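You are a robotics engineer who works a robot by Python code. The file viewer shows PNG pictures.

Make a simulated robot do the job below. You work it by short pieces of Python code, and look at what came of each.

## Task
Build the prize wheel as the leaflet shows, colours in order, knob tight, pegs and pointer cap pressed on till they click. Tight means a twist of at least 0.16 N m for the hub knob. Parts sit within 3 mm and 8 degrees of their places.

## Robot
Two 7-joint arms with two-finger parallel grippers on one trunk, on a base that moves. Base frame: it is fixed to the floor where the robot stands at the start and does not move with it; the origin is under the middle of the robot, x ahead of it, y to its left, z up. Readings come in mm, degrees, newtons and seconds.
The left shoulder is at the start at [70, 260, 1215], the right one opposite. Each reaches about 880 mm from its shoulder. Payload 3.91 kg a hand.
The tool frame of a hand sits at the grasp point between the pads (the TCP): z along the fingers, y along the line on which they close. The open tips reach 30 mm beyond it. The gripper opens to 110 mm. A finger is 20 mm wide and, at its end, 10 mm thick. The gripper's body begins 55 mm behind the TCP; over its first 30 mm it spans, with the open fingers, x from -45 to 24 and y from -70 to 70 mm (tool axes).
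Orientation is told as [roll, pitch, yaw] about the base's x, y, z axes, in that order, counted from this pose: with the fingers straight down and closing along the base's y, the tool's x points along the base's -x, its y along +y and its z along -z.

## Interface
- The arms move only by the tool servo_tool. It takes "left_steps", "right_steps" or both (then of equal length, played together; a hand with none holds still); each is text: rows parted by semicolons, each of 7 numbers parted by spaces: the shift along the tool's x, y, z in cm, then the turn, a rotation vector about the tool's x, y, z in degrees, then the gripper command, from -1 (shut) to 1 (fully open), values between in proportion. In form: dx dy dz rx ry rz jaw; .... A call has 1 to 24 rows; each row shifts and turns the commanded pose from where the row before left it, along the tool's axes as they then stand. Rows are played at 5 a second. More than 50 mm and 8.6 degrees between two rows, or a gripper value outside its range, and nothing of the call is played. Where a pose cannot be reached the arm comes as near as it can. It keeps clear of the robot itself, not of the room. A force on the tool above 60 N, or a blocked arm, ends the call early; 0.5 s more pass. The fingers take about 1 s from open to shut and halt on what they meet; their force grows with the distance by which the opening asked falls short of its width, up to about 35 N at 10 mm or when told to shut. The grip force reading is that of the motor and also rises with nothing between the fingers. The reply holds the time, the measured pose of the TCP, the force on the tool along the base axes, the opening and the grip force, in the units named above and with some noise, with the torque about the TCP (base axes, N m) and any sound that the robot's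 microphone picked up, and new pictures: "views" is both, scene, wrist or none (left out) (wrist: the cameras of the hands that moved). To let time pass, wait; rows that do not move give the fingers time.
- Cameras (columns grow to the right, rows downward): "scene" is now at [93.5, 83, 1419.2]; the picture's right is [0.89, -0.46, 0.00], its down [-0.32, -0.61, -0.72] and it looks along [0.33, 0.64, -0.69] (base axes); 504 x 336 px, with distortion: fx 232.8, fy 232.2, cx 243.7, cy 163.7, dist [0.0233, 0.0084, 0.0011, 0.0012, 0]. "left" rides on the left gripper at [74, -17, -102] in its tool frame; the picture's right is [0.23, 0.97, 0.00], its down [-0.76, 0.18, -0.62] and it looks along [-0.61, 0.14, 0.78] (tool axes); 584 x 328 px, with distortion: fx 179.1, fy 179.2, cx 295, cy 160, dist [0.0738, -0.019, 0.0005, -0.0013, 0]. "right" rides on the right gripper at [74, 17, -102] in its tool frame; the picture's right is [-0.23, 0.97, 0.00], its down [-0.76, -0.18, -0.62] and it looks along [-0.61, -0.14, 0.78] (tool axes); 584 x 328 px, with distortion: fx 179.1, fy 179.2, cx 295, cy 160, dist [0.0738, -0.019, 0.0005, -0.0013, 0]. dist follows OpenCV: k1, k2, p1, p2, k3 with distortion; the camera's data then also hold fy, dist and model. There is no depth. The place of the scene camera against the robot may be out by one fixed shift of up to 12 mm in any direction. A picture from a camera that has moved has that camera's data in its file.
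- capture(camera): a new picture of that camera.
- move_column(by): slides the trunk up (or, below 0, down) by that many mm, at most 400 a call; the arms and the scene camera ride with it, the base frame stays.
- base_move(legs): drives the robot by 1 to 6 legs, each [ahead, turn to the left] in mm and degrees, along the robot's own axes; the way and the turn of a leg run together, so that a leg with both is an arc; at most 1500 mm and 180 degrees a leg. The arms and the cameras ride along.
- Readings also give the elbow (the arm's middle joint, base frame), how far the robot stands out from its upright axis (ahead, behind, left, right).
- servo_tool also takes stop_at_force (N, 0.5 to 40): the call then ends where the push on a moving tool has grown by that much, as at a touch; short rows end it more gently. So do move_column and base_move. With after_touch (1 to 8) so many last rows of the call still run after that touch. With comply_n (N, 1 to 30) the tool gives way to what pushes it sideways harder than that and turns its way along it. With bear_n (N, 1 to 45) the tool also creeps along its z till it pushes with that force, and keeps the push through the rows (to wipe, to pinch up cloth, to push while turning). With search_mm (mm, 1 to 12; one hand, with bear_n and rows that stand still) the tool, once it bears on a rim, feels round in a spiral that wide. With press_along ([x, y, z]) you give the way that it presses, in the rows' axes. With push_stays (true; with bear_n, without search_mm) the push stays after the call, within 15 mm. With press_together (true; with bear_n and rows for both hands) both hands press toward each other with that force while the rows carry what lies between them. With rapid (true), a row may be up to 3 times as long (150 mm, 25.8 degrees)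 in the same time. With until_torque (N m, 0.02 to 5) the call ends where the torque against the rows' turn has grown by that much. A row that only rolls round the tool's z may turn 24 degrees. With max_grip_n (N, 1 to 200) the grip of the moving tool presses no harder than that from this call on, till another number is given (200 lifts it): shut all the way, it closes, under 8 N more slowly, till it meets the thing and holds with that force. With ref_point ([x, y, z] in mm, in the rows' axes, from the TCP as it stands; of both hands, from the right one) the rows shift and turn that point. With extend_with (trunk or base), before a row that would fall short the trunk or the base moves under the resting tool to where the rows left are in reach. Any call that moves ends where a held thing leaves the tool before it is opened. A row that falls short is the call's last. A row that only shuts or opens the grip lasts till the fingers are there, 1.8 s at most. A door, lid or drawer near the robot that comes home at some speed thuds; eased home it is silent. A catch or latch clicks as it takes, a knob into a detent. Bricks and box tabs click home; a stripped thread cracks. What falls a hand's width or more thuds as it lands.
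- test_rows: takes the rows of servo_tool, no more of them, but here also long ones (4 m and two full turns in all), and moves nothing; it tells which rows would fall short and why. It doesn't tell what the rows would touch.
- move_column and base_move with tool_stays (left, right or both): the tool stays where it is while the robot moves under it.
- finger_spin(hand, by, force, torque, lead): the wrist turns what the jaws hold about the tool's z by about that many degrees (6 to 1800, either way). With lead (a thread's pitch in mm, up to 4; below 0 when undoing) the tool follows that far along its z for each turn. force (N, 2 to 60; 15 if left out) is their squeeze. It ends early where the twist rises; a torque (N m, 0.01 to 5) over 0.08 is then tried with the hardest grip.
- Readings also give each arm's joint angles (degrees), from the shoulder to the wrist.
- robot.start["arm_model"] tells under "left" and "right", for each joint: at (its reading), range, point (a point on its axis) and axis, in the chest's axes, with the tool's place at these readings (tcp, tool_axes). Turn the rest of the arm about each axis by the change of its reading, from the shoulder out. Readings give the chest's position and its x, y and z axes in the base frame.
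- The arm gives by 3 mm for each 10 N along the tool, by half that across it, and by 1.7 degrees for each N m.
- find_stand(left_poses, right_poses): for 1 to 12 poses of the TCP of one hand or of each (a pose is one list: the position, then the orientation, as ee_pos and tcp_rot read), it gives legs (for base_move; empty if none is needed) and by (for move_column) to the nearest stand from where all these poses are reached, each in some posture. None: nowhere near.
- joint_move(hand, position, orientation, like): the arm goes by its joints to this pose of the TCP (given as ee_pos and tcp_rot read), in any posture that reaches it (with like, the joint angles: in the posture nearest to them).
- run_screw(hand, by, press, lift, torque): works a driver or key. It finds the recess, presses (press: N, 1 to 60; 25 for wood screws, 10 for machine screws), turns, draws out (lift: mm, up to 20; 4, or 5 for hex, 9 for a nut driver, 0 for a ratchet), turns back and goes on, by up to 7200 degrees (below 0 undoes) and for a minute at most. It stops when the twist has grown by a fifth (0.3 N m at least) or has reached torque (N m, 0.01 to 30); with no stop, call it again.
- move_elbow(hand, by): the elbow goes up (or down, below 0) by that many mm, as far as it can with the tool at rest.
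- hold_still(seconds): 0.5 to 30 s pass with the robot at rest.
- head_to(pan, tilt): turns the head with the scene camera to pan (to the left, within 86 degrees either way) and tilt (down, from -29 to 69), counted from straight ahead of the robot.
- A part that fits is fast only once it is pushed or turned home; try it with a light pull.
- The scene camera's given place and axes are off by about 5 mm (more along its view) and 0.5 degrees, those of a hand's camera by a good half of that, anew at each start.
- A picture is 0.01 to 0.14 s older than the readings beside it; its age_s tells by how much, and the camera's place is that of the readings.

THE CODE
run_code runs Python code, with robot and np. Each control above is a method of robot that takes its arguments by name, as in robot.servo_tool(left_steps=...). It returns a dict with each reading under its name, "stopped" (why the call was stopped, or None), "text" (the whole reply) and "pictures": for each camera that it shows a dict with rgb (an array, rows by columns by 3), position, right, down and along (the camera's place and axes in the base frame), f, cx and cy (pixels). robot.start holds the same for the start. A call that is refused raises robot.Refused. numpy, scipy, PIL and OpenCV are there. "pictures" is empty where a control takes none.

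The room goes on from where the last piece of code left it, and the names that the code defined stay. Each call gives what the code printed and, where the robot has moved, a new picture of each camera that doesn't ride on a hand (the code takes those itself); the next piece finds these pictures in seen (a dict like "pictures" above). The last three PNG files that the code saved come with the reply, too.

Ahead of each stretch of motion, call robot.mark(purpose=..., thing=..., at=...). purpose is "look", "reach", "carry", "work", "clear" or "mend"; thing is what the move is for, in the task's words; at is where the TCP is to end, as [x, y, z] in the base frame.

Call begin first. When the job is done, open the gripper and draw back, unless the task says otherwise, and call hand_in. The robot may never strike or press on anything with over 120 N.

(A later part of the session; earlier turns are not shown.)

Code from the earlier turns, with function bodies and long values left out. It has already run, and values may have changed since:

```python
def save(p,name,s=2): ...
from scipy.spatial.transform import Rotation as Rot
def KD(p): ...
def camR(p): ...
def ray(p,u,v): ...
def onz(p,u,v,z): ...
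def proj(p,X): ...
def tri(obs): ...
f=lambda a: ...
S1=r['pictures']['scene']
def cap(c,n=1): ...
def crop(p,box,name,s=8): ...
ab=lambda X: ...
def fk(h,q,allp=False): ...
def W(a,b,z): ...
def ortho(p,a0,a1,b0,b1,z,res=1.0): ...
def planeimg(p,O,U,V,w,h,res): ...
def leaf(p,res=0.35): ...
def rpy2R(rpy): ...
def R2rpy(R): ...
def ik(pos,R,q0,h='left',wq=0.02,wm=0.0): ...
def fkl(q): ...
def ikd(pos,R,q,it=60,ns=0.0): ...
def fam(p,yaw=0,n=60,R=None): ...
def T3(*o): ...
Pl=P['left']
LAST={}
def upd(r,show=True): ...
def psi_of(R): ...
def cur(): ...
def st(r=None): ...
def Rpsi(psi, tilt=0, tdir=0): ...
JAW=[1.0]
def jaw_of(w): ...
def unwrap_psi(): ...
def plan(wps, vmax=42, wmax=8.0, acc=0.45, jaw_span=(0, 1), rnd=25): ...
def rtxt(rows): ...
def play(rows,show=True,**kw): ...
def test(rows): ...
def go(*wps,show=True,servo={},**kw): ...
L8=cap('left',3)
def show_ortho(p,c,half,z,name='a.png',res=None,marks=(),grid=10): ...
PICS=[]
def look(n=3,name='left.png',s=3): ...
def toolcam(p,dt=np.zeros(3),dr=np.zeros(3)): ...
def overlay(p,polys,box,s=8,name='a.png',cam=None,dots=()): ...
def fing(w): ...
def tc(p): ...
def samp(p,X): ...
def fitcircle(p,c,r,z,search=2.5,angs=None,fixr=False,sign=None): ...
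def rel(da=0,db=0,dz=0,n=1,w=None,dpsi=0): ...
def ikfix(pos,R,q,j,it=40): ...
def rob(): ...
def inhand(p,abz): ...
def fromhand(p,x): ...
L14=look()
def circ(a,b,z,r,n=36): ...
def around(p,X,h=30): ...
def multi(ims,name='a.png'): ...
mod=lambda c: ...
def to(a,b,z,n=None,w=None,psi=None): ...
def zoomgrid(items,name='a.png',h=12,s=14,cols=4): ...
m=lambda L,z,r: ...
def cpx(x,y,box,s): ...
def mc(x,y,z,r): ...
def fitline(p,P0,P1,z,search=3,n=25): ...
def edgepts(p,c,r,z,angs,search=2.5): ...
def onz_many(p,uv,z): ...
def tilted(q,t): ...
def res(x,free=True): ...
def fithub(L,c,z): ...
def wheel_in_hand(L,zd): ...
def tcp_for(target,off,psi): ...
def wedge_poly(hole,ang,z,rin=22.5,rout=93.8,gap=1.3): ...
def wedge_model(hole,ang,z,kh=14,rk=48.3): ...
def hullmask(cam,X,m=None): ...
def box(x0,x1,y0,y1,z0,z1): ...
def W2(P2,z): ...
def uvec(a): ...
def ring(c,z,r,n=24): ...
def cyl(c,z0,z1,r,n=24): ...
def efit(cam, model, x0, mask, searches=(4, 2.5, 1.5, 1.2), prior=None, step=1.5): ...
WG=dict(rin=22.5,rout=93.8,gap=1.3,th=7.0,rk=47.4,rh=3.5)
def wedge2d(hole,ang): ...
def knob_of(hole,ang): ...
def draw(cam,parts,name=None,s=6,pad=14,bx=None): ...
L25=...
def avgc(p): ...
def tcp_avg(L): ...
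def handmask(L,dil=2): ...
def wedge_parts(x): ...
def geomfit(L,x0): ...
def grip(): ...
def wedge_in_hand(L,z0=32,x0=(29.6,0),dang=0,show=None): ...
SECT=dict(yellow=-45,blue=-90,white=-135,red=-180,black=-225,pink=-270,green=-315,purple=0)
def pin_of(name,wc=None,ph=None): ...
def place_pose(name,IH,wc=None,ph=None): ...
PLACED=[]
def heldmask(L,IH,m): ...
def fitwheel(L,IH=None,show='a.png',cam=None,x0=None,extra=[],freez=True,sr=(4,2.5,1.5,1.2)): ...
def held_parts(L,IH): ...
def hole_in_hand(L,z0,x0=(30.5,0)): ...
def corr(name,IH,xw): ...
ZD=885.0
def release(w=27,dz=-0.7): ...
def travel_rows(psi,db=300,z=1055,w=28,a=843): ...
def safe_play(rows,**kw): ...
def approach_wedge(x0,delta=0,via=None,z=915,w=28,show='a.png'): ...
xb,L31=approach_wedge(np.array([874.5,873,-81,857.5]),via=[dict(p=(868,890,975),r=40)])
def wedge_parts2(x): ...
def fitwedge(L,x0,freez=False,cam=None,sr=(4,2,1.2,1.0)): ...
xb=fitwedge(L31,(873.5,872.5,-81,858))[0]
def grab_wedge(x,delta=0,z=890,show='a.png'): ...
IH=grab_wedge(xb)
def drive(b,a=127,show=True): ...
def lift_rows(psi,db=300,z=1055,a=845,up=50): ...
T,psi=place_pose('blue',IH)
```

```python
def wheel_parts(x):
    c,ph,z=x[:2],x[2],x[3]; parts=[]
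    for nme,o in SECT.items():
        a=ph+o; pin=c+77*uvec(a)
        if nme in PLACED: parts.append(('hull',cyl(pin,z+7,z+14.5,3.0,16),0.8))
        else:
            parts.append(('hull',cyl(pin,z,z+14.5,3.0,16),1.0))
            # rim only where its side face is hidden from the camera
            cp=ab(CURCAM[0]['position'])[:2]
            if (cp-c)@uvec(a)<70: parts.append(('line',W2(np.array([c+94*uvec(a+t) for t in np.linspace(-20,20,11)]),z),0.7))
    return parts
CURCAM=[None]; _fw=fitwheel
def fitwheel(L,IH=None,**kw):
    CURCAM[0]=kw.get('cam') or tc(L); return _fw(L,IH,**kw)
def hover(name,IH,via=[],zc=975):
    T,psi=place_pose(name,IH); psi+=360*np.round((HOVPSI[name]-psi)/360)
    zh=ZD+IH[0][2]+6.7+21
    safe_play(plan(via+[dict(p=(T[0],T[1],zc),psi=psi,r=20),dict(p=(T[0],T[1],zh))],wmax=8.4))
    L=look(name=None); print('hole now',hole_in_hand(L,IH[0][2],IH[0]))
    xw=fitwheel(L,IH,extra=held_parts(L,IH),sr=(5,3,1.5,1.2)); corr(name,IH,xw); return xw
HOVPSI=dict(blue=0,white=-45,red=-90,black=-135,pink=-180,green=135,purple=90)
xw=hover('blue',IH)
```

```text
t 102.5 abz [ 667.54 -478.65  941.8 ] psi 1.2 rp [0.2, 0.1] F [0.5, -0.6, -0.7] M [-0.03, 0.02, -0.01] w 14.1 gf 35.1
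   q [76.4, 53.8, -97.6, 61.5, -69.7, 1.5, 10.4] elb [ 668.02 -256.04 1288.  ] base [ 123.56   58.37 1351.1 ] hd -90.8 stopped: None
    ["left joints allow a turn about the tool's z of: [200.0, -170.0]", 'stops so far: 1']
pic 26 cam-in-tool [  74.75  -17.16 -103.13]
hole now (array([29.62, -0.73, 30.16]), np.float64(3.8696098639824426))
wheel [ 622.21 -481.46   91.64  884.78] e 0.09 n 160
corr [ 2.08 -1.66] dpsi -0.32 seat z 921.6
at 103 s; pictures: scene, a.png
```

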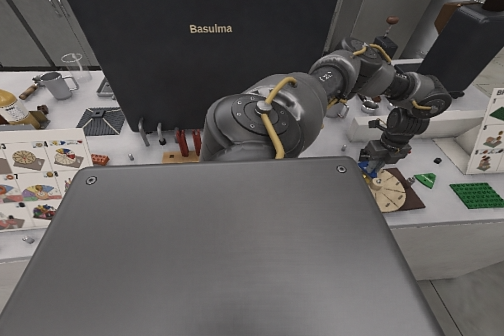

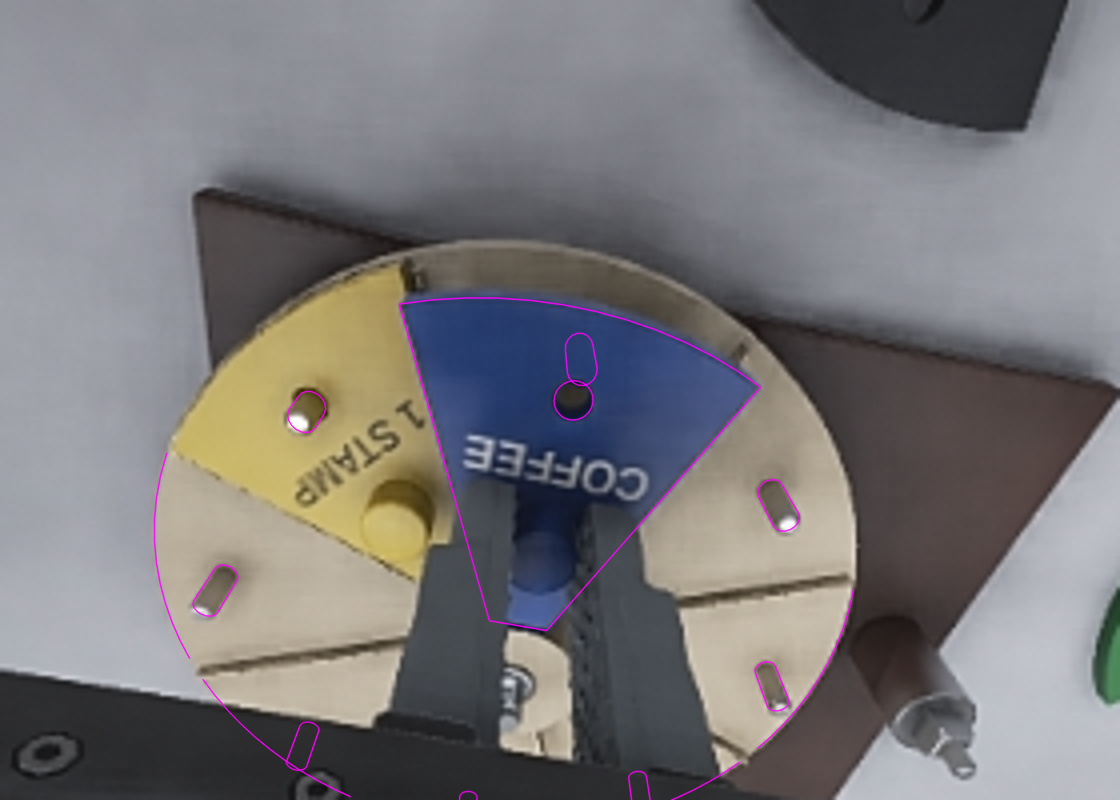

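```python
def seat(name,IH,xw,force=4):
    d,dp,zs=corr(name,IH,xw); z=ab(cur()[0])[2]; depth=z-2-zs+2.0
    r=play(rel(d[0],d[1],-2,1,dpsi=dp)+rel(0,0,-depth,6),stop_at_force=force)
    L=look(name=None); x2=fitwheel(L,IH,x0=xw,extra=held_parts(L,IH)); d,dp,zs=corr(name,IH,x2)
    print('above seat by %.1f'%(ab(cur()[0])[2]-zs)); return x2
xw=seat('blue',IH,xw)
```

```text
corr [ 2.08 -1.66] dpsi -0.32 seat z 921.6
t 104.7 abz [ 671.29 -481.24  921.7 ] psi 1.2 rp [0.1, 0.1] F [-1.2, 0.6, 0.2] M [0.03, 0.03, -0.03] w 14.1 gf 34.8
   q [74.4, 51.9, -98.1, 57.1, -67.5, 2.6, 8.3] elb [ 662.62 -261.72 1278.8 ] base [ 123.73   58.47 1351.  ] hd -90.8 stopped: stopped in row 7 (left hand): the force on the tool changed by as much as was asked; the commanded pose now lies on the row's line, as far along as the tool got
    ["left joints allow a turn about the tool's z of: [200.0, -180.0]", 'stops so far: 1', "stopped in row 7 (left hand): the force on the tool changed by as much as was asked; the commanded pose now lies on the row's line, as far along as the tool got"]
pic 27 cam-in-tool [  72.34  -17.18 -102.9 ]
wheel [ 623.37 -481.13   90.12  884.32] e 0.10 n 154
corr [-0.5   0.01] dpsi -1.83 seat z 921.2
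above seat by 0.5
at 105 s; pictures: scene, a.png
```

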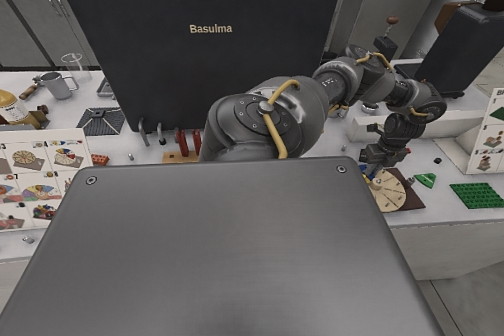

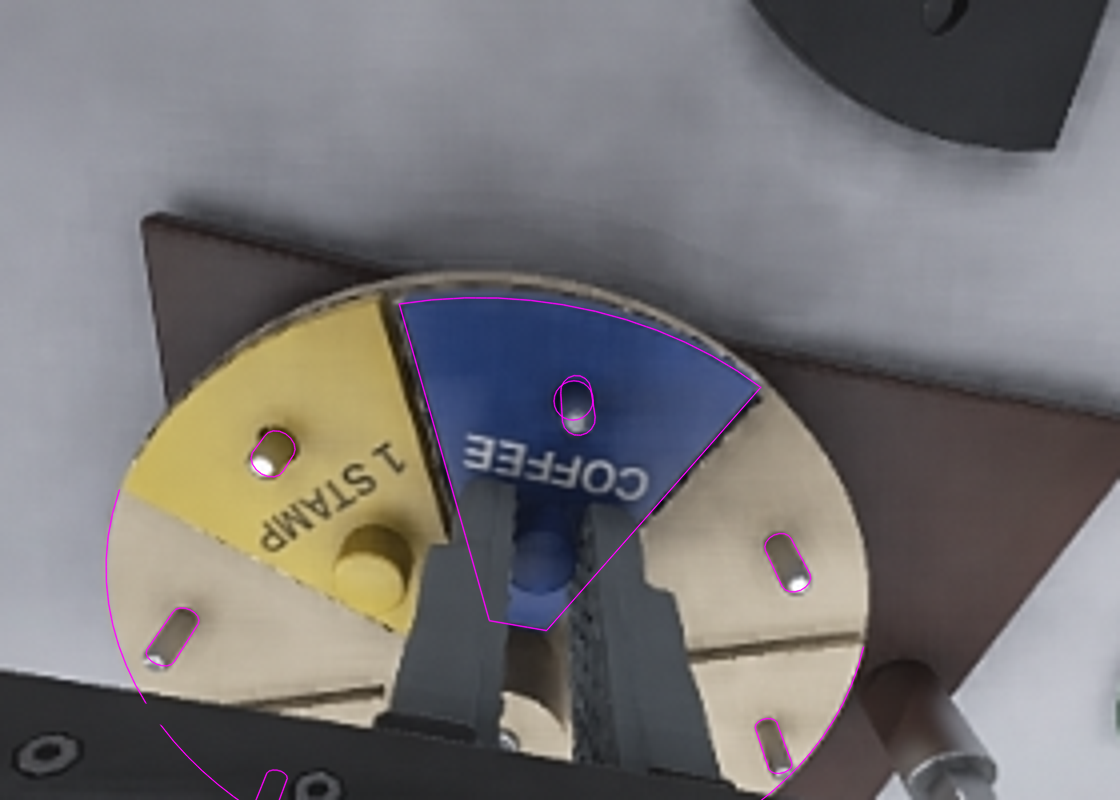

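```python
PLACED.append('blue'); WC=np.array([622.6,-481.4]); PH=90.1; ZD=884.8
WP={}
for nme,x0 in dict(white=(856.5,642,66,858),pink=(836.3,804.5,87,858),purple=(718,923,105,858)).items():
    x,e,n=fitwedge(L8,x0,sr=(6,3)); WP[nme]=x; print(nme,x,round(e,2),n,knob_of(x,x[2]))
multi([draw(avgc(L8),wedge_parts(WP[k]),None,6,10) for k in WP],'b.png')
robot.mark(purpose="clear",thing="blue wedge",at=list(W(671,-481,975)))
release(w=24)
K=knob_of(WP['white'],WP['white'][2])
robot.mark(purpose="reach",thing="white wedge",at=list(W(K[0],K[1],890)))
def travel_rows(psi,db=335,z=1055,w=28,a=845,psi1=None):
    c=ab(cur()[0]); a0,b0,h=rob()
    return plan([dict(p=(c[0],c[1],c[2]+50),r=25),dict(p=(a+(a0-127),b0-70-db,z),psi=psi,w=w)],wmax=8.4)
safe_play(travel_rows(WP['white'][2]))
drive(K[1]+70+270)
```

```text
white [856.95 642.32  69.   858.  ] 0.1 61 [846.34 614.69]
pink [836.62 804.8   87.51 858.  ] 0.12 68 [835.33 775.22]
purple [719.64 922.4  113.02 858.  ] 0.1 47 [731.22 895.16]
t 108.3 abz [ 842.88 -346.56 1056.1 ] psi 68.8 rp [-0.5, 0.0] F [-0.3, 0.9, 0.3] M [0.0, 0.05, 0.01] w 27.5 gf 0.1
   q [100.6, 76.0, -113.4, 61.2, -79.9, 8.8, 54.9] elb [ 741.11 -135.2  1359.6 ] base [ 124.68   60.04 1348.9 ] hd -90.8 stopped: None
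    ["left joints allow a turn about the tool's z of: [230.0, -120.0]", 'stops so far: 1']
drive -895 0.91 -> a about 127
t 113.5 abz [ 852.19  561.33 1056.  ] psi 68.8 rp [-0.5, 0.0] F [0.6, 0.1, 0.2] M [-0.02, -0.02, 0.02] w 27.5 gf 0.1
   q [100.6, 75.9, -113.5, 61.1, -79.9, 8.9, 54.8] elb [ 751.17  769.33 1359.4 ] base [ 132.03  967.75 1348.8 ] hd -90.6 stopped: None
    ['stops so far: 1']
at 114 s; pictures: scene, b.png
```

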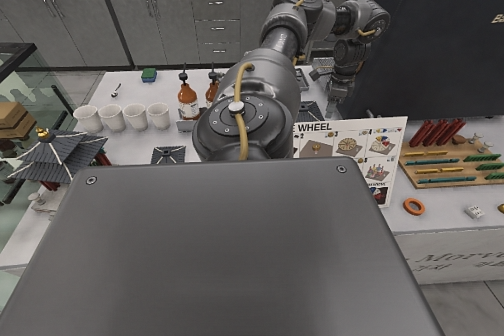

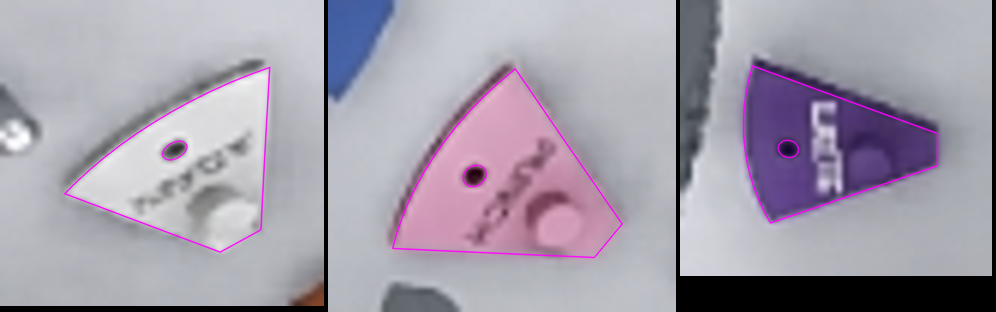

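```python
def still(): return [np.r_[0,0,0,0,0,0,JAW[0]]]
def approach_wedge(x0,delta=0,via=None,z=913,w=28,show='a.png'):
    K=knob_of(x0,x0[2]); wps=(via or [])+[dict(p=(K[0],K[1],z),psi=x0[2]+delta,w=w)]
    rows=plan(wps,wmax=8.4); safe_play(rows+[np.r_[0,0,0,0,0,0,rows[-1][6]]]); L=look(name=None)
    x,e,n=fitwedge(L,x0,False,sr=(6,3)); print('wedge',x,'e %.2f n %d'%(e,n),'knob',knob_of(x,x[2]))
    if show: draw(avgc(L),wedge_parts(x),show,3,30)
    return x,L
xh,L33=approach_wedge(WP['white'],via=[dict(p=(847,610,960),r=30)])
```

```text
t 115.4 abz [847.19 614.42 912.4 ] psi 68.9 rp [0.1, -0.3] F [-0.2, -0.2, 0.4] M [-0.01, -0.01, -0.01] w 27.5 gf 0.1
   q [76.3, 78.2, -115.4, 67.3, -52.3, 11.2, 63.1] elb [ 755.75  791.77 1309.8 ] base [ 132.38  966.11 1347.9 ] hd -90.6 stopped: None
    ["left joints allow a turn about the tool's z of: [240.0, -110.0]", 'stops so far: 1']
pic 28 cam-in-tool [  74.04  -15.45 -103.12]
wedge [860.06 643.86  69.42 858.  ] e 0.10 n 117 knob [849.66 616.15]
at 115 s; pictures: scene, a.png
```

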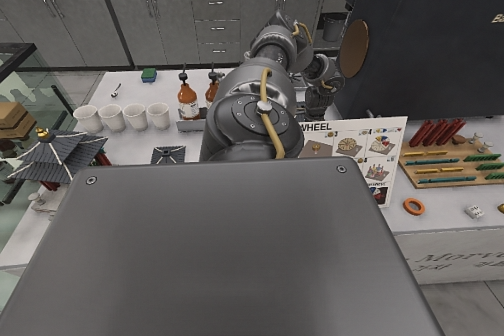

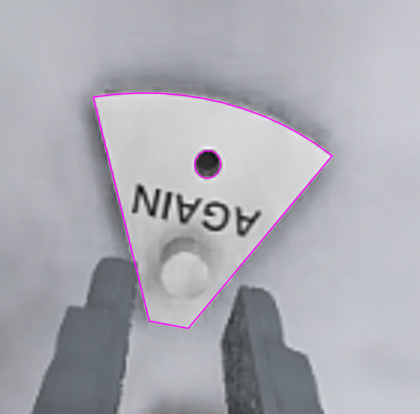

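```python
def approach_wedge(x0,delta=0,via=None,z=913,w=28,show='a.png'):
    K=knob_of(x0,x0[2]); wps=(via or [])+[dict(p=(K[0],K[1],z),psi=x0[2]+delta,w=w)]
    rows=plan(wps,wmax=8.4); safe_play(rows+[np.r_[0,0,0,0,0,0,rows[-1][6]]]); L=look(name=None)
    x,e,n=fitwedge(L,x0,False,cam=tc(L),sr=(6,3)); print('wedge',x,'e %.2f n %d'%(e,n),'knob',knob_of(x,x[2]))
    if show: draw(tc(L),wedge_parts(x),show,3,30)
    return x,L
xh=fitwedge(L33,xh,cam=tc(L33))[0]
IH=grab_wedge(xh,z=890.5,show=None)
assert 12<LAST['left_grip_width']<16
T,psi=place_pose('white',IH)
robot.mark(purpose="carry",thing="white wedge",at=list(W(T[0],T[1],922)))
safe_play(lift_rows(60,db=335))
drive(15)
```

```text
t 117.4 abz [847.61 615.91 891.  ] psi 69.4 rp [-0.1, 0.3] F [-0.1, -1.2, 0.5] M [0.0, 0.05, 0.03] w 14.0 gf 35.0
   q [72.1, 75.8, -115.7, 64.5, -48.7, 13.0, 64.5] elb [ 749.86  779.61 1298.  ] base [ 132.34  965.97 1347.9 ] hd -90.6 stopped: None
    ["left joints allow a turn about the tool's z of: [240.0, -110.0]", 'stops so far: 1']
pic 29 cam-in-tool [  73.2   -16.61 -101.79]
in hand: hole [30.85  0.39 32.15] dang -1.00 e 0.08 n 82
(array([30.85,  0.46, 32.15]), np.float64(3.6843749480730623))
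t 119.0 abz [ 844.01  562.   1055.8 ] psi 60.3 rp [0.2, -0.2] F [-0.2, -0.4, -0.3] M [-0.01, 0.02, 0.03] w 14.0 gf 35.7
   q [100.1, 77.2, -111.2, 64.9, -80.3, 6.7, 48.6] elb [ 754.31  780.06 1356.9 ] base [ 132.45  965.57 1347.9 ] hd -90.6 stopped: None
    ["left joints allow a turn about the tool's z of: [220.0, -120.0]", 'stops so far: 1']
drive 951 0.52 -> a about 127
t 123.7 abz [ 850.85 -363.76 1054.4 ] psi 61.3 rp [0.3, 0.1] F [-0.4, 0.2, -0.7] M [0.03, 0.02, 0.0] w 14.0 gf 34.8
   q [100.0, 77.2, -111.3, 64.7, -80.3, 6.8, 48.5] elb [ 755.49 -147.07 1358.3 ] base [ 132.85   26.19 1348.8 ] hd -89.5 stopped: None
    ['stops so far: 1']
at 124 s; pictures: scene
```

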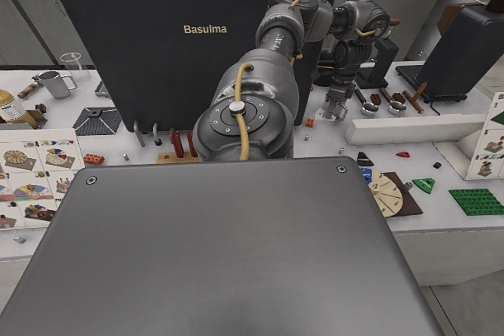

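```python
def hover(name,IH,via=[],zc=972):
    T,psi=place_pose(name,IH); psi+=360*np.round((HOVPSI[name]-psi)/360)
    zh=ZD+IH[0][2]+6.7+20
    rows=plan(via+[dict(p=(T[0],T[1],zc),psi=psi,r=20),dict(p=(T[0],T[1],zh))],wmax=8.4); safe_play(rows+still())
    L=look(name=None); print('hole now',hole_in_hand(L,IH[0][2],IH[0]),'cmd',T)
    xw=fitwheel(L,IH,show=None,sr=(5,3,1.5,1.2)); draw(tc(L),wheel_parts(xw)+held_parts(L,IH),'a.png',3,bx=(160,30,440,200)); corr(name,IH,xw); return xw
def seat(name,IH,xw,force=4,gain=1.0):
    d,dp,zs=corr(name,IH,xw); z=ab(cur()[0])[2]; depth=z-2-zs+2.0; d=d*gain
    r=play(rel(d[0],d[1],-2,1,dpsi=dp)+rel(0,0,-depth,6),stop_at_force=force)
    L=look(name=None); x2=fitwheel(L,IH,x0=xw,show=None); draw(tc(L),wheel_parts(x2)+held_parts(L,IH),'a.png',3,bx=(160,30,440,200)); d,dp,zs=corr(name,IH,x2)
    print('above seat by %.1f'%(ab(cur()[0])[2]-zs)); return x2
xw=hover('white',IH)
```

```text
t 127.3 abz [ 654.04 -510.7   948.1 ] psi -44.1 rp [0.2, 0.0] F [0.9, 0.8, 3.0] M [-0.02, 0.02, -0.02] w 14.0 gf 35.2
   q [87.6, 49.9, -119.2, 68.0, -60.1, 9.8, -23.4] elb [ 664.69 -299.01 1321.5 ] base [ 133.25   28.94 1347.4 ] hd -89.5 stopped: None
    ["left joints allow a turn about the tool's z of: [160.0, -210.0]", 'stops so far: 1']
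pic 30 cam-in-tool [  74.47  -16.9  -102.36]
hole now (array([31.09,  0.01, 32.14]), np.float64(3.6907413068528125)) cmd [ 655.18 -514.08]
wheel [ 623.36 -481.86   90.1   885.27] e 0.09 n 170
corr [ 1.9  -3.84] dpsi 0.21 seat z 924.1
at 127 s; pictures: scene, a.png
```

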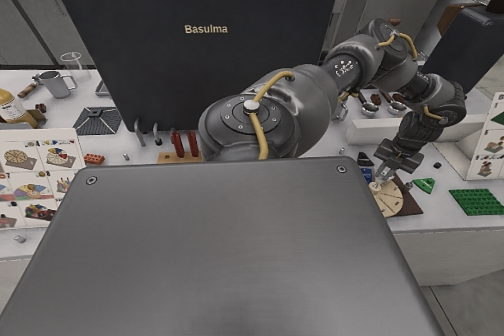

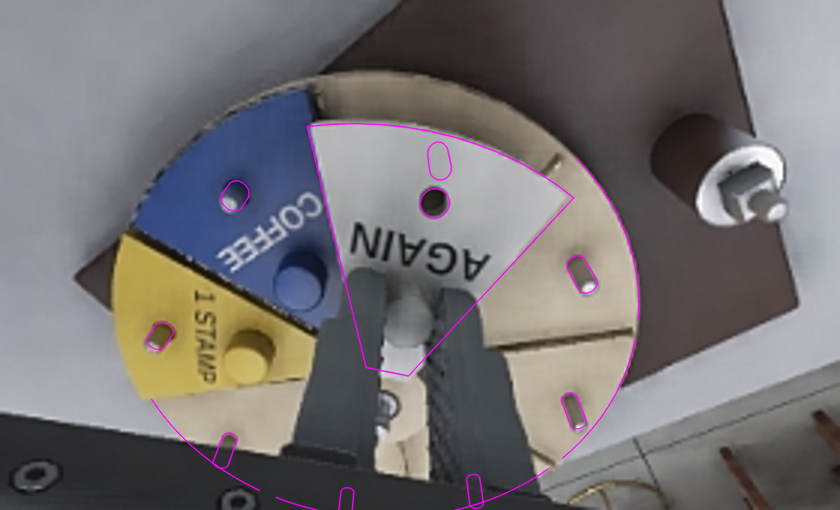

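```python
IH=(np.array([31.05,0.05,32.15]),-0.5)
d,dp,zs=corr('white',IH,xw)
play(rel(d[0],d[1],1,1,dpsi=dp)+still())
L=look(name=None); print(hole_in_hand(L,IH[0][2],IH[0])); print(wedge_in_hand(L,32.15,IH[0],IH[1]))
xw=fitwheel(L,IH,x0=xw,show=None); corr('white',IH,xw)
```

```text
corr [ 1.72 -3.75] dpsi -0.30 seat z 924.1
t 128.9 abz [ 655.55 -515.02  948.8 ] psi -44.0 rp [0.1, 0.0] F [0.2, -0.7, -0.4] M [-0.02, -0.01, 0.01] w 14.0 gf 35.3
   q [88.7, 49.1, -121.9, 67.1, -58.8, 11.4, -22.9] elb [ 662.48 -305.08 1326.2 ] base [ 132.14   28.89 1347.9 ] hd -89.5 stopped: None
    ["left joints allow a turn about the tool's z of: [160.0, -210.0]", 'stops so far: 1']
pic 31 cam-in-tool [  74.02  -18.14 -102.93]
(array([31.1 ,  0.02, 32.15]), np.float64(3.702939993051089))
in hand: hole [30.51  0.26 33.99] dang -1.71 e 0.18 n 79
(array([30.51,  0.26, 33.99]), np.float64(-1.7087446073527701))
wheel [ 621.87 -482.33   89.93  885.01] e 0.15 n 120
corr [-1.38  0.  ] dpsi -0.57 seat z 923.9
at 129 s; pictures: scene
```

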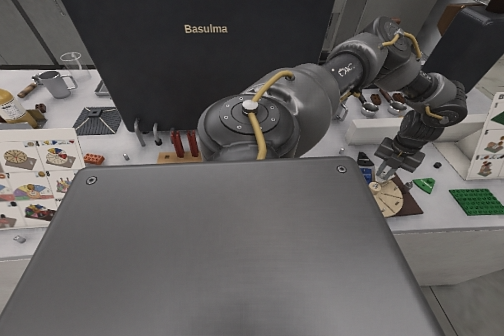

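```python
xw=seat('white',IH,xw)
```

```text
corr [-1.38  0.  ] dpsi -0.57 seat z 923.9
t 131.0 abz [ 654.56 -516.72  923.5 ] psi -44.9 rp [0.2, 0.0] F [-0.4, -0.1, 0.2] M [0.0, -0.02, -0.01] w 14.0 gf 34.9
   q [85.4, 47.6, -121.7, 64.1, -56.3, 11.7, -24.4] elb [ 656.4  -308.96 1306.5 ] base [ 132.14   28.89 1347.9 ] hd -89.5 stopped: stopped in row 7 (left hand): the force on the tool changed by as much as was asked; the commanded pose now lies on the row's line, as far along as the tool got
    ["left joints allow a turn about the tool's z of: [160.0, -220.0]", 'stops so far: 1', "stopped in row 7 (left hand): the force on the tool changed by as much as was asked; the commanded pose now lies on the row's line, as far along as the tool got"]
pic 32 cam-in-tool [  73.53  -17.72 -102.36]
wheel [ 622.31 -483.11   88.84  884.19] e 0.22 n 114
corr [-0.58  0.31] dpsi -0.76 seat z 923.0
above seat by 0.5
at 131 s; pictures: scene, a.png
```

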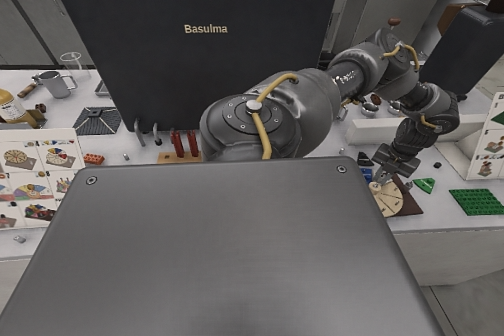

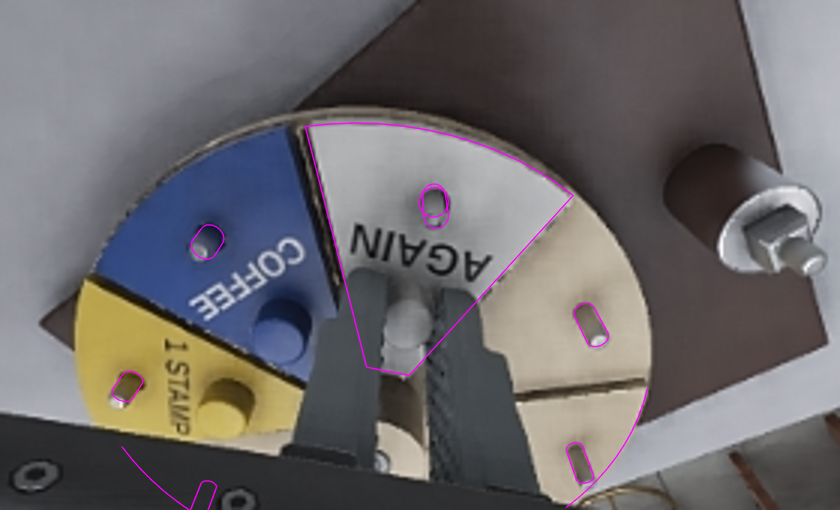

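```python
PLACED.append('white'); WC=np.array([622.5,-482.2]); PH=88.8; ZD=884.6
print('red hole',ab(onz(S1,f(314),f(862),858)),'tip',ab(onz(S1,f(312),f(805),858)),'| left cam',ab(onz(Pl,f(812),f(2),855)),ab(onz(Pl,f(877),f(107),855)),ab(onz(Pl,f(848),f(62),867)))
robot.mark(purpose="clear",thing="white wedge",at=list(W(655,-516,975)))
release(w=24)
robot.mark(purpose="reach",thing="red wedge",at=list(W(570,-62,890)))
c=ab(cur()[0]); a0,b0,h=rob()
safe_play(plan([dict(p=(c[0],c[1],c[2]+50),r=25),dict(p=(575,b0-70-310,975),psi=-170,w=28)],wmax=8.4))
def sync():
    # the robot may still rock when a drive's readings are taken: take the TCP from a later still picture
    ps=[robot.capture(camera='left')['pictures']['left'] for i in range(1)]; p,R=cur()
    t=ps[0]['position']-R@np.array([73.6,-17.2,-102.8]); print('sync',ab(t)-ab(p)); LAST['left_ee_pos']=list((2*t+p)/3)
drive(290); sync()
L34=look(name=None); show_ortho(tc(L34),(560,-65),70,858,res=0.25)
```

```text
red hole [549.55 -63.99 858.  ] tip [603.18 -77.67 858.  ] | left cam [536.84 -63.87 855.  ] [589.2  -72.99 855.  ] [565.23 -68.59 867.  ]
t 135.7 abz [ 576.62 -350.7   975.7 ] psi -170.0 rp [0.1, -0.1] F [0.5, 0.2, -0.1] M [-0.02, -0.02, 0.0] w 27.0 gf 0.0
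   q [94.7, 66.7, -121.6, 117.3, -64.7, -10.4, -122.7] elb [ 732.01 -211.72 1348.  ] base [ 132.17   29.02 1347.9 ] hd -89.5 stopped: None
    ["left joints allow a turn about the tool's z of: [50.0, -290.0]", 'stops so far: 1']
drive -261 0.0 -> a about 130
t 137.7 abz [570.35 -99.19 975.3 ] psi -170.5 rp [0.3, -0.1] F [-0.2, 0.3, -0.3] M [-0.01, 0.04, -0.02] w 27.0 gf 0.1
   q [94.8, 66.7, -121.6, 117.3, -64.8, -10.4, -122.7] elb [ 724.78   43.73 1343.3 ] base [ 130.56  285.91 1347.6 ] hd -90.1 stopped: None
    ['stops so far: 1']
sync [ 2.47 -0.49  0.82]
pic 33 cam-in-tool [  72.82  -17.49 -103.07]
at 138 s; pictures: scene, a.png
```

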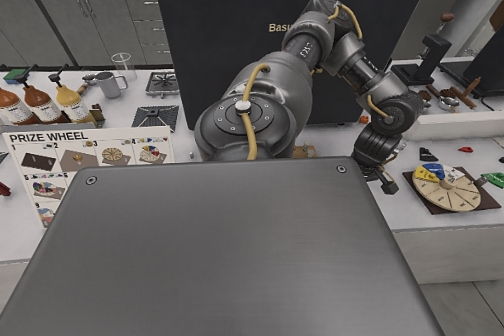

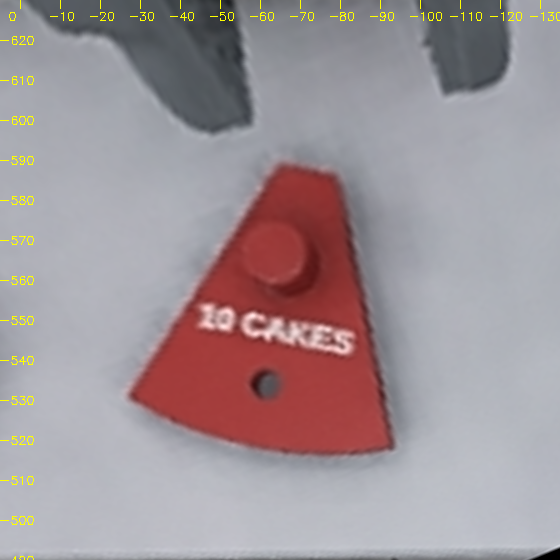

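```python
x0=fitwedge(L34,(534,-62,-191,858),cam=tc(L34))[0]; print(x0)
xh,L=approach_wedge(x0,show=None)
IH=grab_wedge(xh,z=890.5,show='a.png')
```

```text
[ 535.04  -62.19 -190.87  858.  ]
t 139.4 abz [564.09 -65.07 911.8 ] psi 169.3 rp [-0.1, -0.2] F [0.5, 0.2, -0.5] M [-0.05, 0.02, -0.02] w 27.0 gf 0.0
   q [84.4, 65.7, -124.2, 116.5, -54.6, -18.8, -145.1] elb [ 724.16   39.93 1313.9 ] base [ 131.83  288.35 1347.6 ] hd -90.1 stopped: None
    ["left joints allow a turn about the tool's z of: [30.0, -320.0]", 'stops so far: 1']
pic 34 cam-in-tool [  73.68  -16.12 -103.13]
wedge [ 533.13  -61.28 -190.67  858.  ] e 0.07 n 114 knob [562.22 -66.76]
t 140.8 abz [562.61 -67.74 891.5 ] psi 169.2 rp [0.0, 0.5] F [0.0, 1.0, -0.6] M [-0.01, 0.02, 0.02] w 13.9 gf 35.3
   q [81.1, 64.2, -124.2, 113.3, -51.2, -18.8, -147.2] elb [ 720.82   35.87 1300.7 ] base [ 131.86  288.49 1347.6 ] hd -90.1 stopped: None
    ["left joints allow a turn about the tool's z of: [20.0, -320.0]", 'stops so far: 1']
pic 35 cam-in-tool [  74.33  -16.61 -103.56]
in hand: hole [29.92 -0.22 33.18] dang -0.01 e 0.07 n 83
(array([29.9 , -0.16, 33.18]), np.float64(3.826906933456275))
at 141 s; pictures: scene, a.png
```

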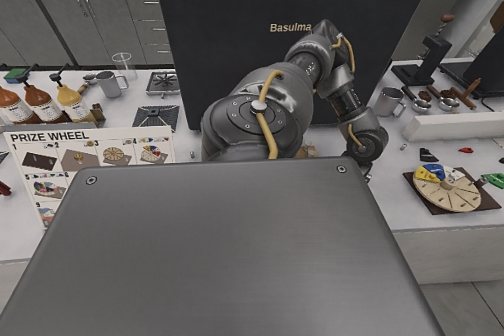

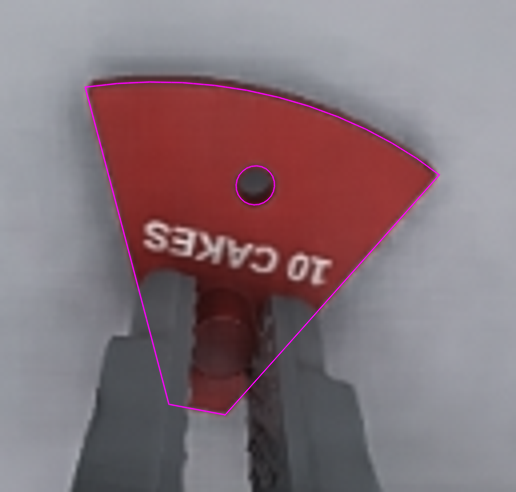

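```python
CT=[np.zeros(3)]
def plan(wps,vmax=42,wmax=8.3,acc=0.45,rnd=25):
    p0,Rc=cur(); psi0=unwrap_psi()
    tm=np.degrees(Rot.from_matrix(Rc@Rpsi(psi0).T).as_rotvec()); t0=CT[0]+0.5*(tm-CT[0])
    Rc=Rot.from_rotvec(np.radians(t0)).as_matrix()@Rpsi(psi0)
    S=[np.r_[p0,psi0,t0,JAW[0]]]
    for w in wps:
        s=S[-1].copy()
        if 'p' in w: s[:3]=W(*w['p'])
        if 'psi' in w: s[3]=w['psi']
        tl=w.get('tilt',0); s[4:7]=np.degrees(Rot.from_matrix(Rpsi(0,tl,w.get('tdir',0))@Rpsi(0).T).as_rotvec())
        if 'w' in w: s[7]=jaw_of(w['w']) if w['w']>0 else -1
        S.append(s)
    S=np.array(S); PLANT[0]=S[-1][4:7].copy()
    def cost(d): return max(np.linalg.norm(d[:3])/vmax,np.sqrt(d[3]**2+d[4:7]@d[4:7])/wmax,abs(d[7])/0.4,1e-6)
    pts=[S[0]]
    for i in range(1,len(S)-1):
        d0=S[i]-S[i-1]; d1=S[i+1]-S[i]; r=wps[i-1].get('r',rnd)
        k0=min(0.5,r/max(np.linalg.norm(d0[:3]),1e-6)); k1=min(0.5,r/max(np.linalg.norm(d1[:3]),1e-6))
        a_,c_=S[i]-d0*k0,S[i]+d1*k1
        for t in np.linspace(0,1,9): pts.append((1-t)**2*a_+2*t*(1-t)*S[i]+t*t*c_)
    pts.append(S[-1]); pts=np.array(pts)
    c=np.r_[0,np.cumsum([cost(d) for d in np.diff(pts,axis=0)])]; L=c[-1]; n=1
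    while True:
        v=np.minimum(1,np.minimum(acc*np.arange(1,n+1),acc*0.8*np.arange(n,0,-1)))
        if v.sum()>=L: break
        n+=1
    s=np.cumsum(v)/v.sum()*L
    Q=np.array([np.interp(s,c,pts[:,k]) for k in range(8)]).T
    rows=[];pp,Rp=p0,Rc
    for q in Q:
        p,R=q[:3],Rot.from_rotvec(np.radians(q[4:7])).as_matrix()@Rpsi(q[3])
        rows.append(np.r_[Rp.T@(p-pp)/10,np.degrees(Rot.from_matrix(Rp.T@R).as_rotvec()),q[7]]); pp,Rp=p,R
    return rows
PLANT=[np.zeros(3)]
def safe_play(rows,**kw):
    t=robot.test_rows(left_steps=rtxt(rows[:24]))
    if 'every row is in reach' not in t['text']: print('NOT PLAYED',t['text']); raise RuntimeError('reach')
    r=play(rows,**kw); CT[0]=PLANT[0].copy(); return r
T,psi=place_pose('red',IH)
robot.mark(purpose="carry",thing="red wedge",at=list(W(T[0],T[1],924)))
c=ab(cur()[0]); a0,b0,h=rob()
safe_play(plan([dict(p=(c[0],c[1],945),psi=-185,r=30),dict(p=(615,b0-70-320,985),psi=-91)]))
drive(-110); sync()
xw=hover('red',IH)
```

```text
t 144.8 abz [613.22 -98.68 985.  ] psi -91.2 rp [0.0, 0.1] F [-0.5, 0.4, -1.6] M [0.02, 0.01, -0.02] w 13.9 gf 35.1
   q [92.2, 72.1, -115.2, 112.5, -68.2, -8.2, -52.3] elb [ 742.13   75.66 1342.1 ] base [ 131.62  287.89 1348.8 ] hd -90.1 stopped: None
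    ["left joints allow a turn about the tool's z of: [120.0, -220.0]", 'stops so far: 1']
drive 398 -0.89 -> a about 128
t 147.7 abz [ 605.47 -500.08  984.1 ] psi -91.9 rp [-0.1, 0.1] F [0.0, -0.2, -1.0] M [0.01, -0.01, 0.0] w 13.9 gf 34.6
   q [92.2, 72.1, -115.2, 112.6, -68.2, -8.2, -52.3] elb [ 735.31 -327.17 1341.  ] base [ 128.27 -107.25 1347.5 ] hd -91.1 stopped: None
    ['stops so far: 1']
sync [-0.8  -0.02  0.34]
t 148.8 abz [ 619.82 -527.8   945.9 ] psi -91.4 rp [0.0, 0.2] F [-0.1, 0.1, 0.3] M [0.0, -0.01, -0.03] w 13.9 gf 35.1
   q [86.6, 68.0, -115.6, 101.6, -61.8, -7.0, -58.4] elb [ 722.36 -350.65 1323.8 ] base [ 126.83 -103.47 1349.1 ] hd -91.1 stopped: None
    ["left joints allow a turn about the tool's z of: [120.0, -230.0]", 'stops so far: 1']
pic 36 cam-in-tool [  72.72  -17.87 -103.35]
hole now (array([29.86, -0.19, 33.18]), np.float64(3.7858322746505415)) cmd [ 621.29 -529.27]
wheel [ 621.94 -483.48   88.78  883.55] e 0.16 n 115
corr [ 0.89 -2.75] dpsi 0.20 seat z 923.4
at 149 s; pictures: scene, a.png
```

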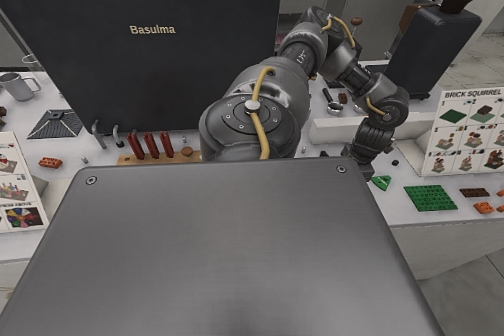

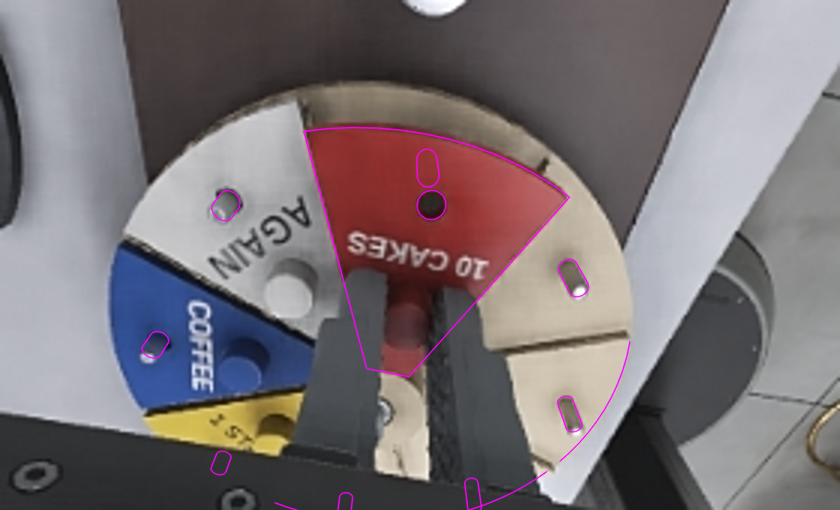

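```python
def seat(name,IH,xw,force=4,bias=(-0.6,0.7)):
    d,dp,zs=corr(name,IH,xw); z=ab(cur()[0])[2]; depth=z-2-zs+2.0; d=d+np.array(bias); p0=ab(cur()[0])
    r=play(rel(d[0],d[1],-2,1,dpsi=dp)+rel(0,0,-depth,6),stop_at_force=force); print('asked',d,'got',(ab(cur()[0])-p0)[:2])
    L=look(name=None); x2=fitwheel(L,IH,x0=xw,show=None); draw(tc(L),wheel_parts(x2)+held_parts(L,IH),'a.png',3,bx=(160,30,440,200)); d,dp,zs=corr(name,IH,x2)
    print('above seat by %.1f'%(ab(cur()[0])[2]-zs)); return x2
xw=seat('red',IH,xw)
```

```text
corr [ 0.89 -2.75] dpsi 0.20 seat z 923.4
t 151.0 abz [ 621.52 -530.4   924.2 ] psi -90.8 rp [0.0, 0.2] F [0.0, -0.3, 1.0] M [-0.05, -0.03, 0.0] w 13.9 gf 34.9
   q [83.4, 66.6, -115.6, 98.8, -58.7, -7.4, -59.3] elb [ 720.11 -358.46 1314.4 ] base [ 127.16 -103.85 1349.  ] hd -91.1 stopped: stopped in row 7 (left hand): the force on the tool changed by as much as was asked; the commanded pose now lies on the row's line, as far along as the tool got
    ["left joints allow a turn about the tool's z of: [120.0, -230.0]", 'stops so far: 1', "stopped in row 7 (left hand): the force on the tool changed by as much as was asked; the commanded pose now lies on the row's line, as far along as the tool got"]
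asked [ 0.29 -2.05] got [ 1.7 -2.6]
pic 37 cam-in-tool [  72.74  -16.2  -103.95]
wheel [ 623.7  -482.93   87.75  883.82] e 0.15 n 95
corr [0.11 0.44] dpsi -1.44 seat z 923.7
above seat by 0.5
at 151 s; pictures: scene, a.png
```

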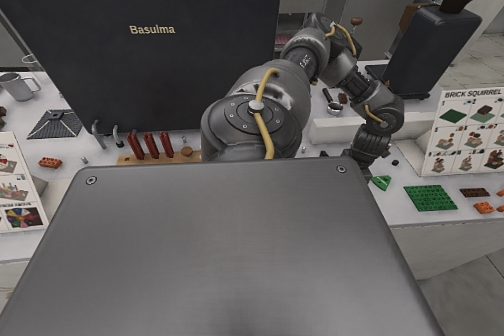

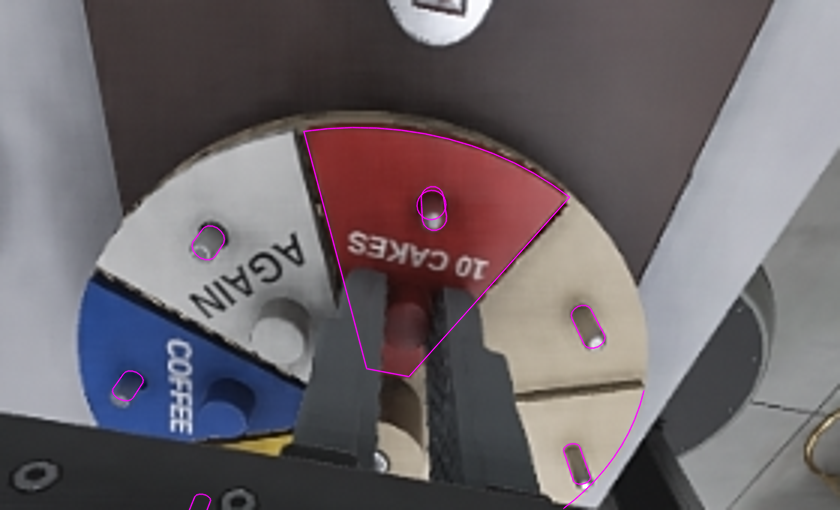

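```python
PLACED.append('red'); WC=np.array([622.6,-482.6]); PH=87.8; ZD=884.4
robot.mark(purpose="clear",thing="red wedge",at=list(W(621,-530,970)))
release(w=24)
x0=fitwedge(L14,(769,-528.7,-186.7,858))[0]; print(x0); K=knob_of(x0,x0[2])
robot.mark(purpose="reach",thing="black wedge",at=list(W(K[0],K[1],890)))
c=ab(cur()[0])
xh,L=approach_wedge(x0,delta=30,via=[dict(p=(c[0],c[1],968),r=25),dict(p=(K[0]-25,K[1],960),psi=x0[2]+25,w=28,r=40)])
```

```text
[ 769.73 -529.8  -186.8   858.  ]
t 154.6 abz [ 796.79 -533.45  911.8 ] psi -157.1 rp [0.0, 0.0] F [0.1, -0.2, -0.6] M [0.02, 0.02, -0.03] w 28.0 gf 0.0
   q [83.7, 67.6, -125.2, 64.5, -51.0, 14.2, -153.7] elb [ 723.7  -347.72 1313.7 ] base [ 126.69 -105.26 1348.8 ] hd -91.1 stopped: None
    ["left joints allow a turn about the tool's z of: [20.0, -350.0]", 'stops so far: 1']
pic 38 cam-in-tool [  73.15  -16.99 -105.2 ]
wedge [ 767.64 -529.8  -186.76  858.  ] e 0.11 n 89 knob [ 797.04 -533.28]
at 155 s; pictures: scene, a.png
```

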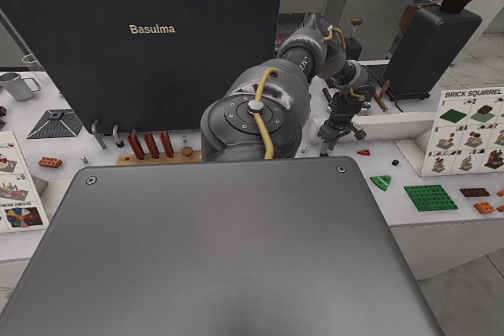

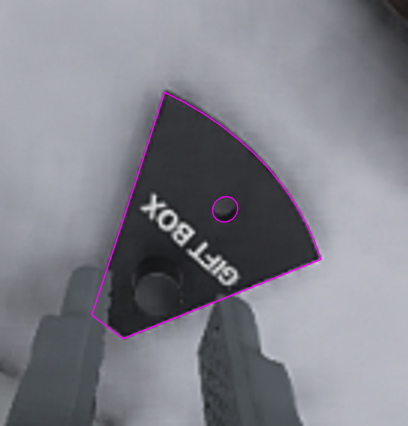

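```python
IH=grab_wedge(xh,delta=30,z=890.5,show='b.png')
assert 12<LAST['left_grip_width']<16
HOVPSI.update(black=-107,pink=118,green=113,purple=90)
T,psi=place_pose('black',IH)
robot.mark(purpose="carry",thing="black wedge",at=list(W(T[0],T[1],924)))
c=ab(cur()[0])
xw=hover('black',IH,via=[dict(p=(c[0],c[1],978),r=40)],zc=978)
```

```text
t 155.9 abz [ 801.03 -534.05  891.4 ] psi -156.7 rp [0.0, 0.1] F [-0.7, 0.8, 1.5] M [0.03, -0.02, -0.02] w 13.8 gf 34.9
   q [79.4, 65.6, -125.0, 60.6, -47.6, 16.1, -153.0] elb [ 718.48 -354.56 1296.7 ] base [ 126.55 -105.23 1348.8 ] hd -91.1 stopped: None
    ["left joints allow a turn about the tool's z of: [30.0, -350.0]", 'stops so far: 1']
pic 39 cam-in-tool [  73.59  -17.9  -102.77]
in hand: hole [28.15 15.35 32.32] dang -32.18 e 0.10 n 75
(array([29.2 , 14.61, 32.33]), np.float64(2.614065342453663))
t 158.6 abz [ 584.35 -510.48  946.  ] psi -105.1 rp [0.0, 0.0] F [0.3, -0.5, -1.4] M [0.0, -0.04, 0.01] w 13.7 gf 35.2
   q [87.7, 66.6, -118.0, 108.9, -61.5, -10.3, -64.3] elb [ 720.01 -357.26 1324.2 ] base [ 126.33 -105.24 1348.4 ] hd -91.1 stopped: None
    ["left joints allow a turn about the tool's z of: [110.0, -240.0]", 'stops so far: 1']
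pic 40 cam-in-tool [  74.05  -17.39 -102.2 ]
hole now (array([28.36, 15.61, 32.32]), np.float64(3.88609423208584)) cmd [ 588.23 -511.71]
wheel [ 622.27 -482.68   87.48  884.16] e 0.16 n 84
corr [ 3.38 -1.12] dpsi -0.24 seat z 923.2
at 159 s; pictures: scene, b.png, a.png
```

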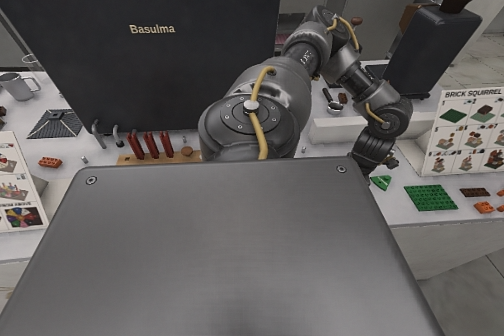

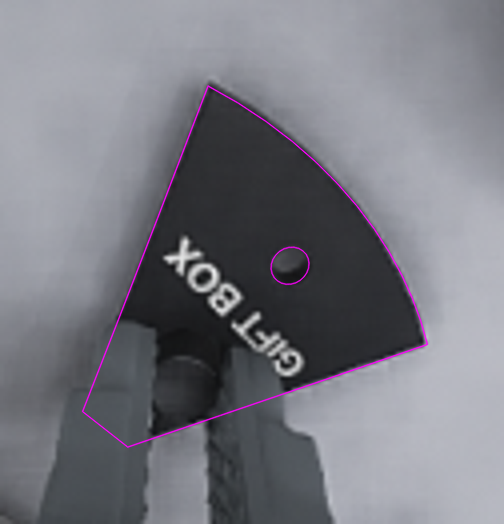

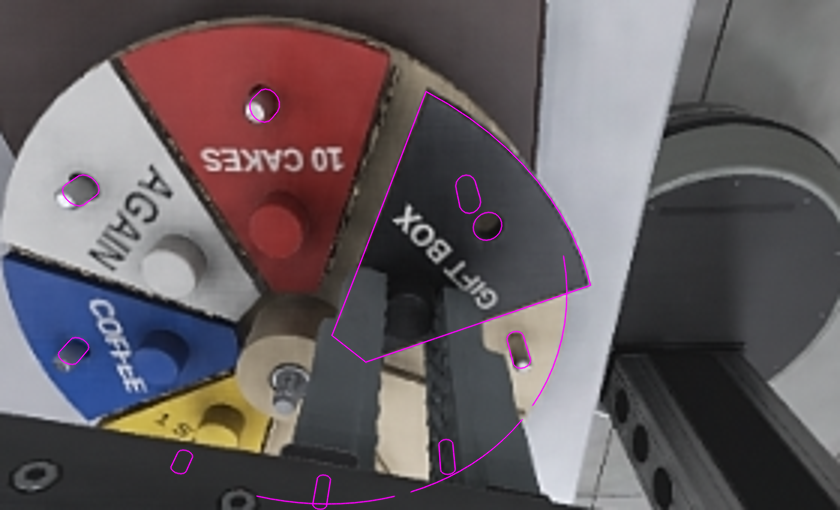

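```python
PINH=[15.0]
def wheel_parts(x):
    c,ph,z=x[:2],x[2],x[3]; parts=[]; cp=ab(CURCAM[0]['position'])[:2]
    for nme,o in SECT.items():
        a=ph+o; pin=c+77*uvec(a); far=(cp-c)@uvec(a)<60
        if nme in PLACED:
            if nme not in PEGGED: parts.append(('hull',cyl(pin,z+6.7,z+PINH[0],3.0,16),0.7))
            if far: parts.append(('line',W2(np.array([c+92.9*uvec(a+t) for t in np.linspace(-18,18,11)]),z+6.7),0.5))
            P_=wedge2d(pin,a)
            for i,j,sg in ((0,1,-1),(14,13,1)):
                nrm=uvec(a+sg*112.5)
                if (cp-P_[j])@nrm<0: parts.append(('line',W2(np.array([P_[i]*.8+P_[j]*.2,P_[i]*.05+P_[j]*.95]),z+6.7),0.4))
        else:
            parts.append(('hull',cyl(pin,z,z+PINH[0],3.0,16),1.0))
            if far: parts.append(('line',W2(np.array([c+94*uvec(a+t) for t in np.linspace(-20,20,11)]),z),0.7))
    return parts
PEGGED=[]
L=PICS[40]
for h_ in (14.5,16):
    PINH[0]=h_; xw=fitwheel(L,IH,show=None); corr('black',IH,xw)
    fitwheel(PICS[19],(np.array([30.8,-.2,32]),.17),show=None,x0=np.array([621.9,-481.2,92.75,885.2])) if False else None
PINH[0]=15.3; xw=fitwheel(L,IH,show=None)
draw(tc(L),wheel_parts(xw)+held_parts(L,IH)+[('loop',ring(xw[:2],xw[3]+25,18))],'a.png',6,bx=(150,30,370,190))
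```

```text
wheel [ 622.47 -482.7    87.86  885.33] e 0.10 n 308
corr [ 3.78 -1.36] dpsi 0.14 seat z 924.4
wheel [ 622.44 -482.74   87.71  885.32] e 0.11 n 305
corr [ 3.67 -1.31] dpsi -0.01 seat z 924.3
wheel [ 622.48 -482.73   87.81  885.3 ] e 0.10 n 307
at 159 s; pictures: a.png
```

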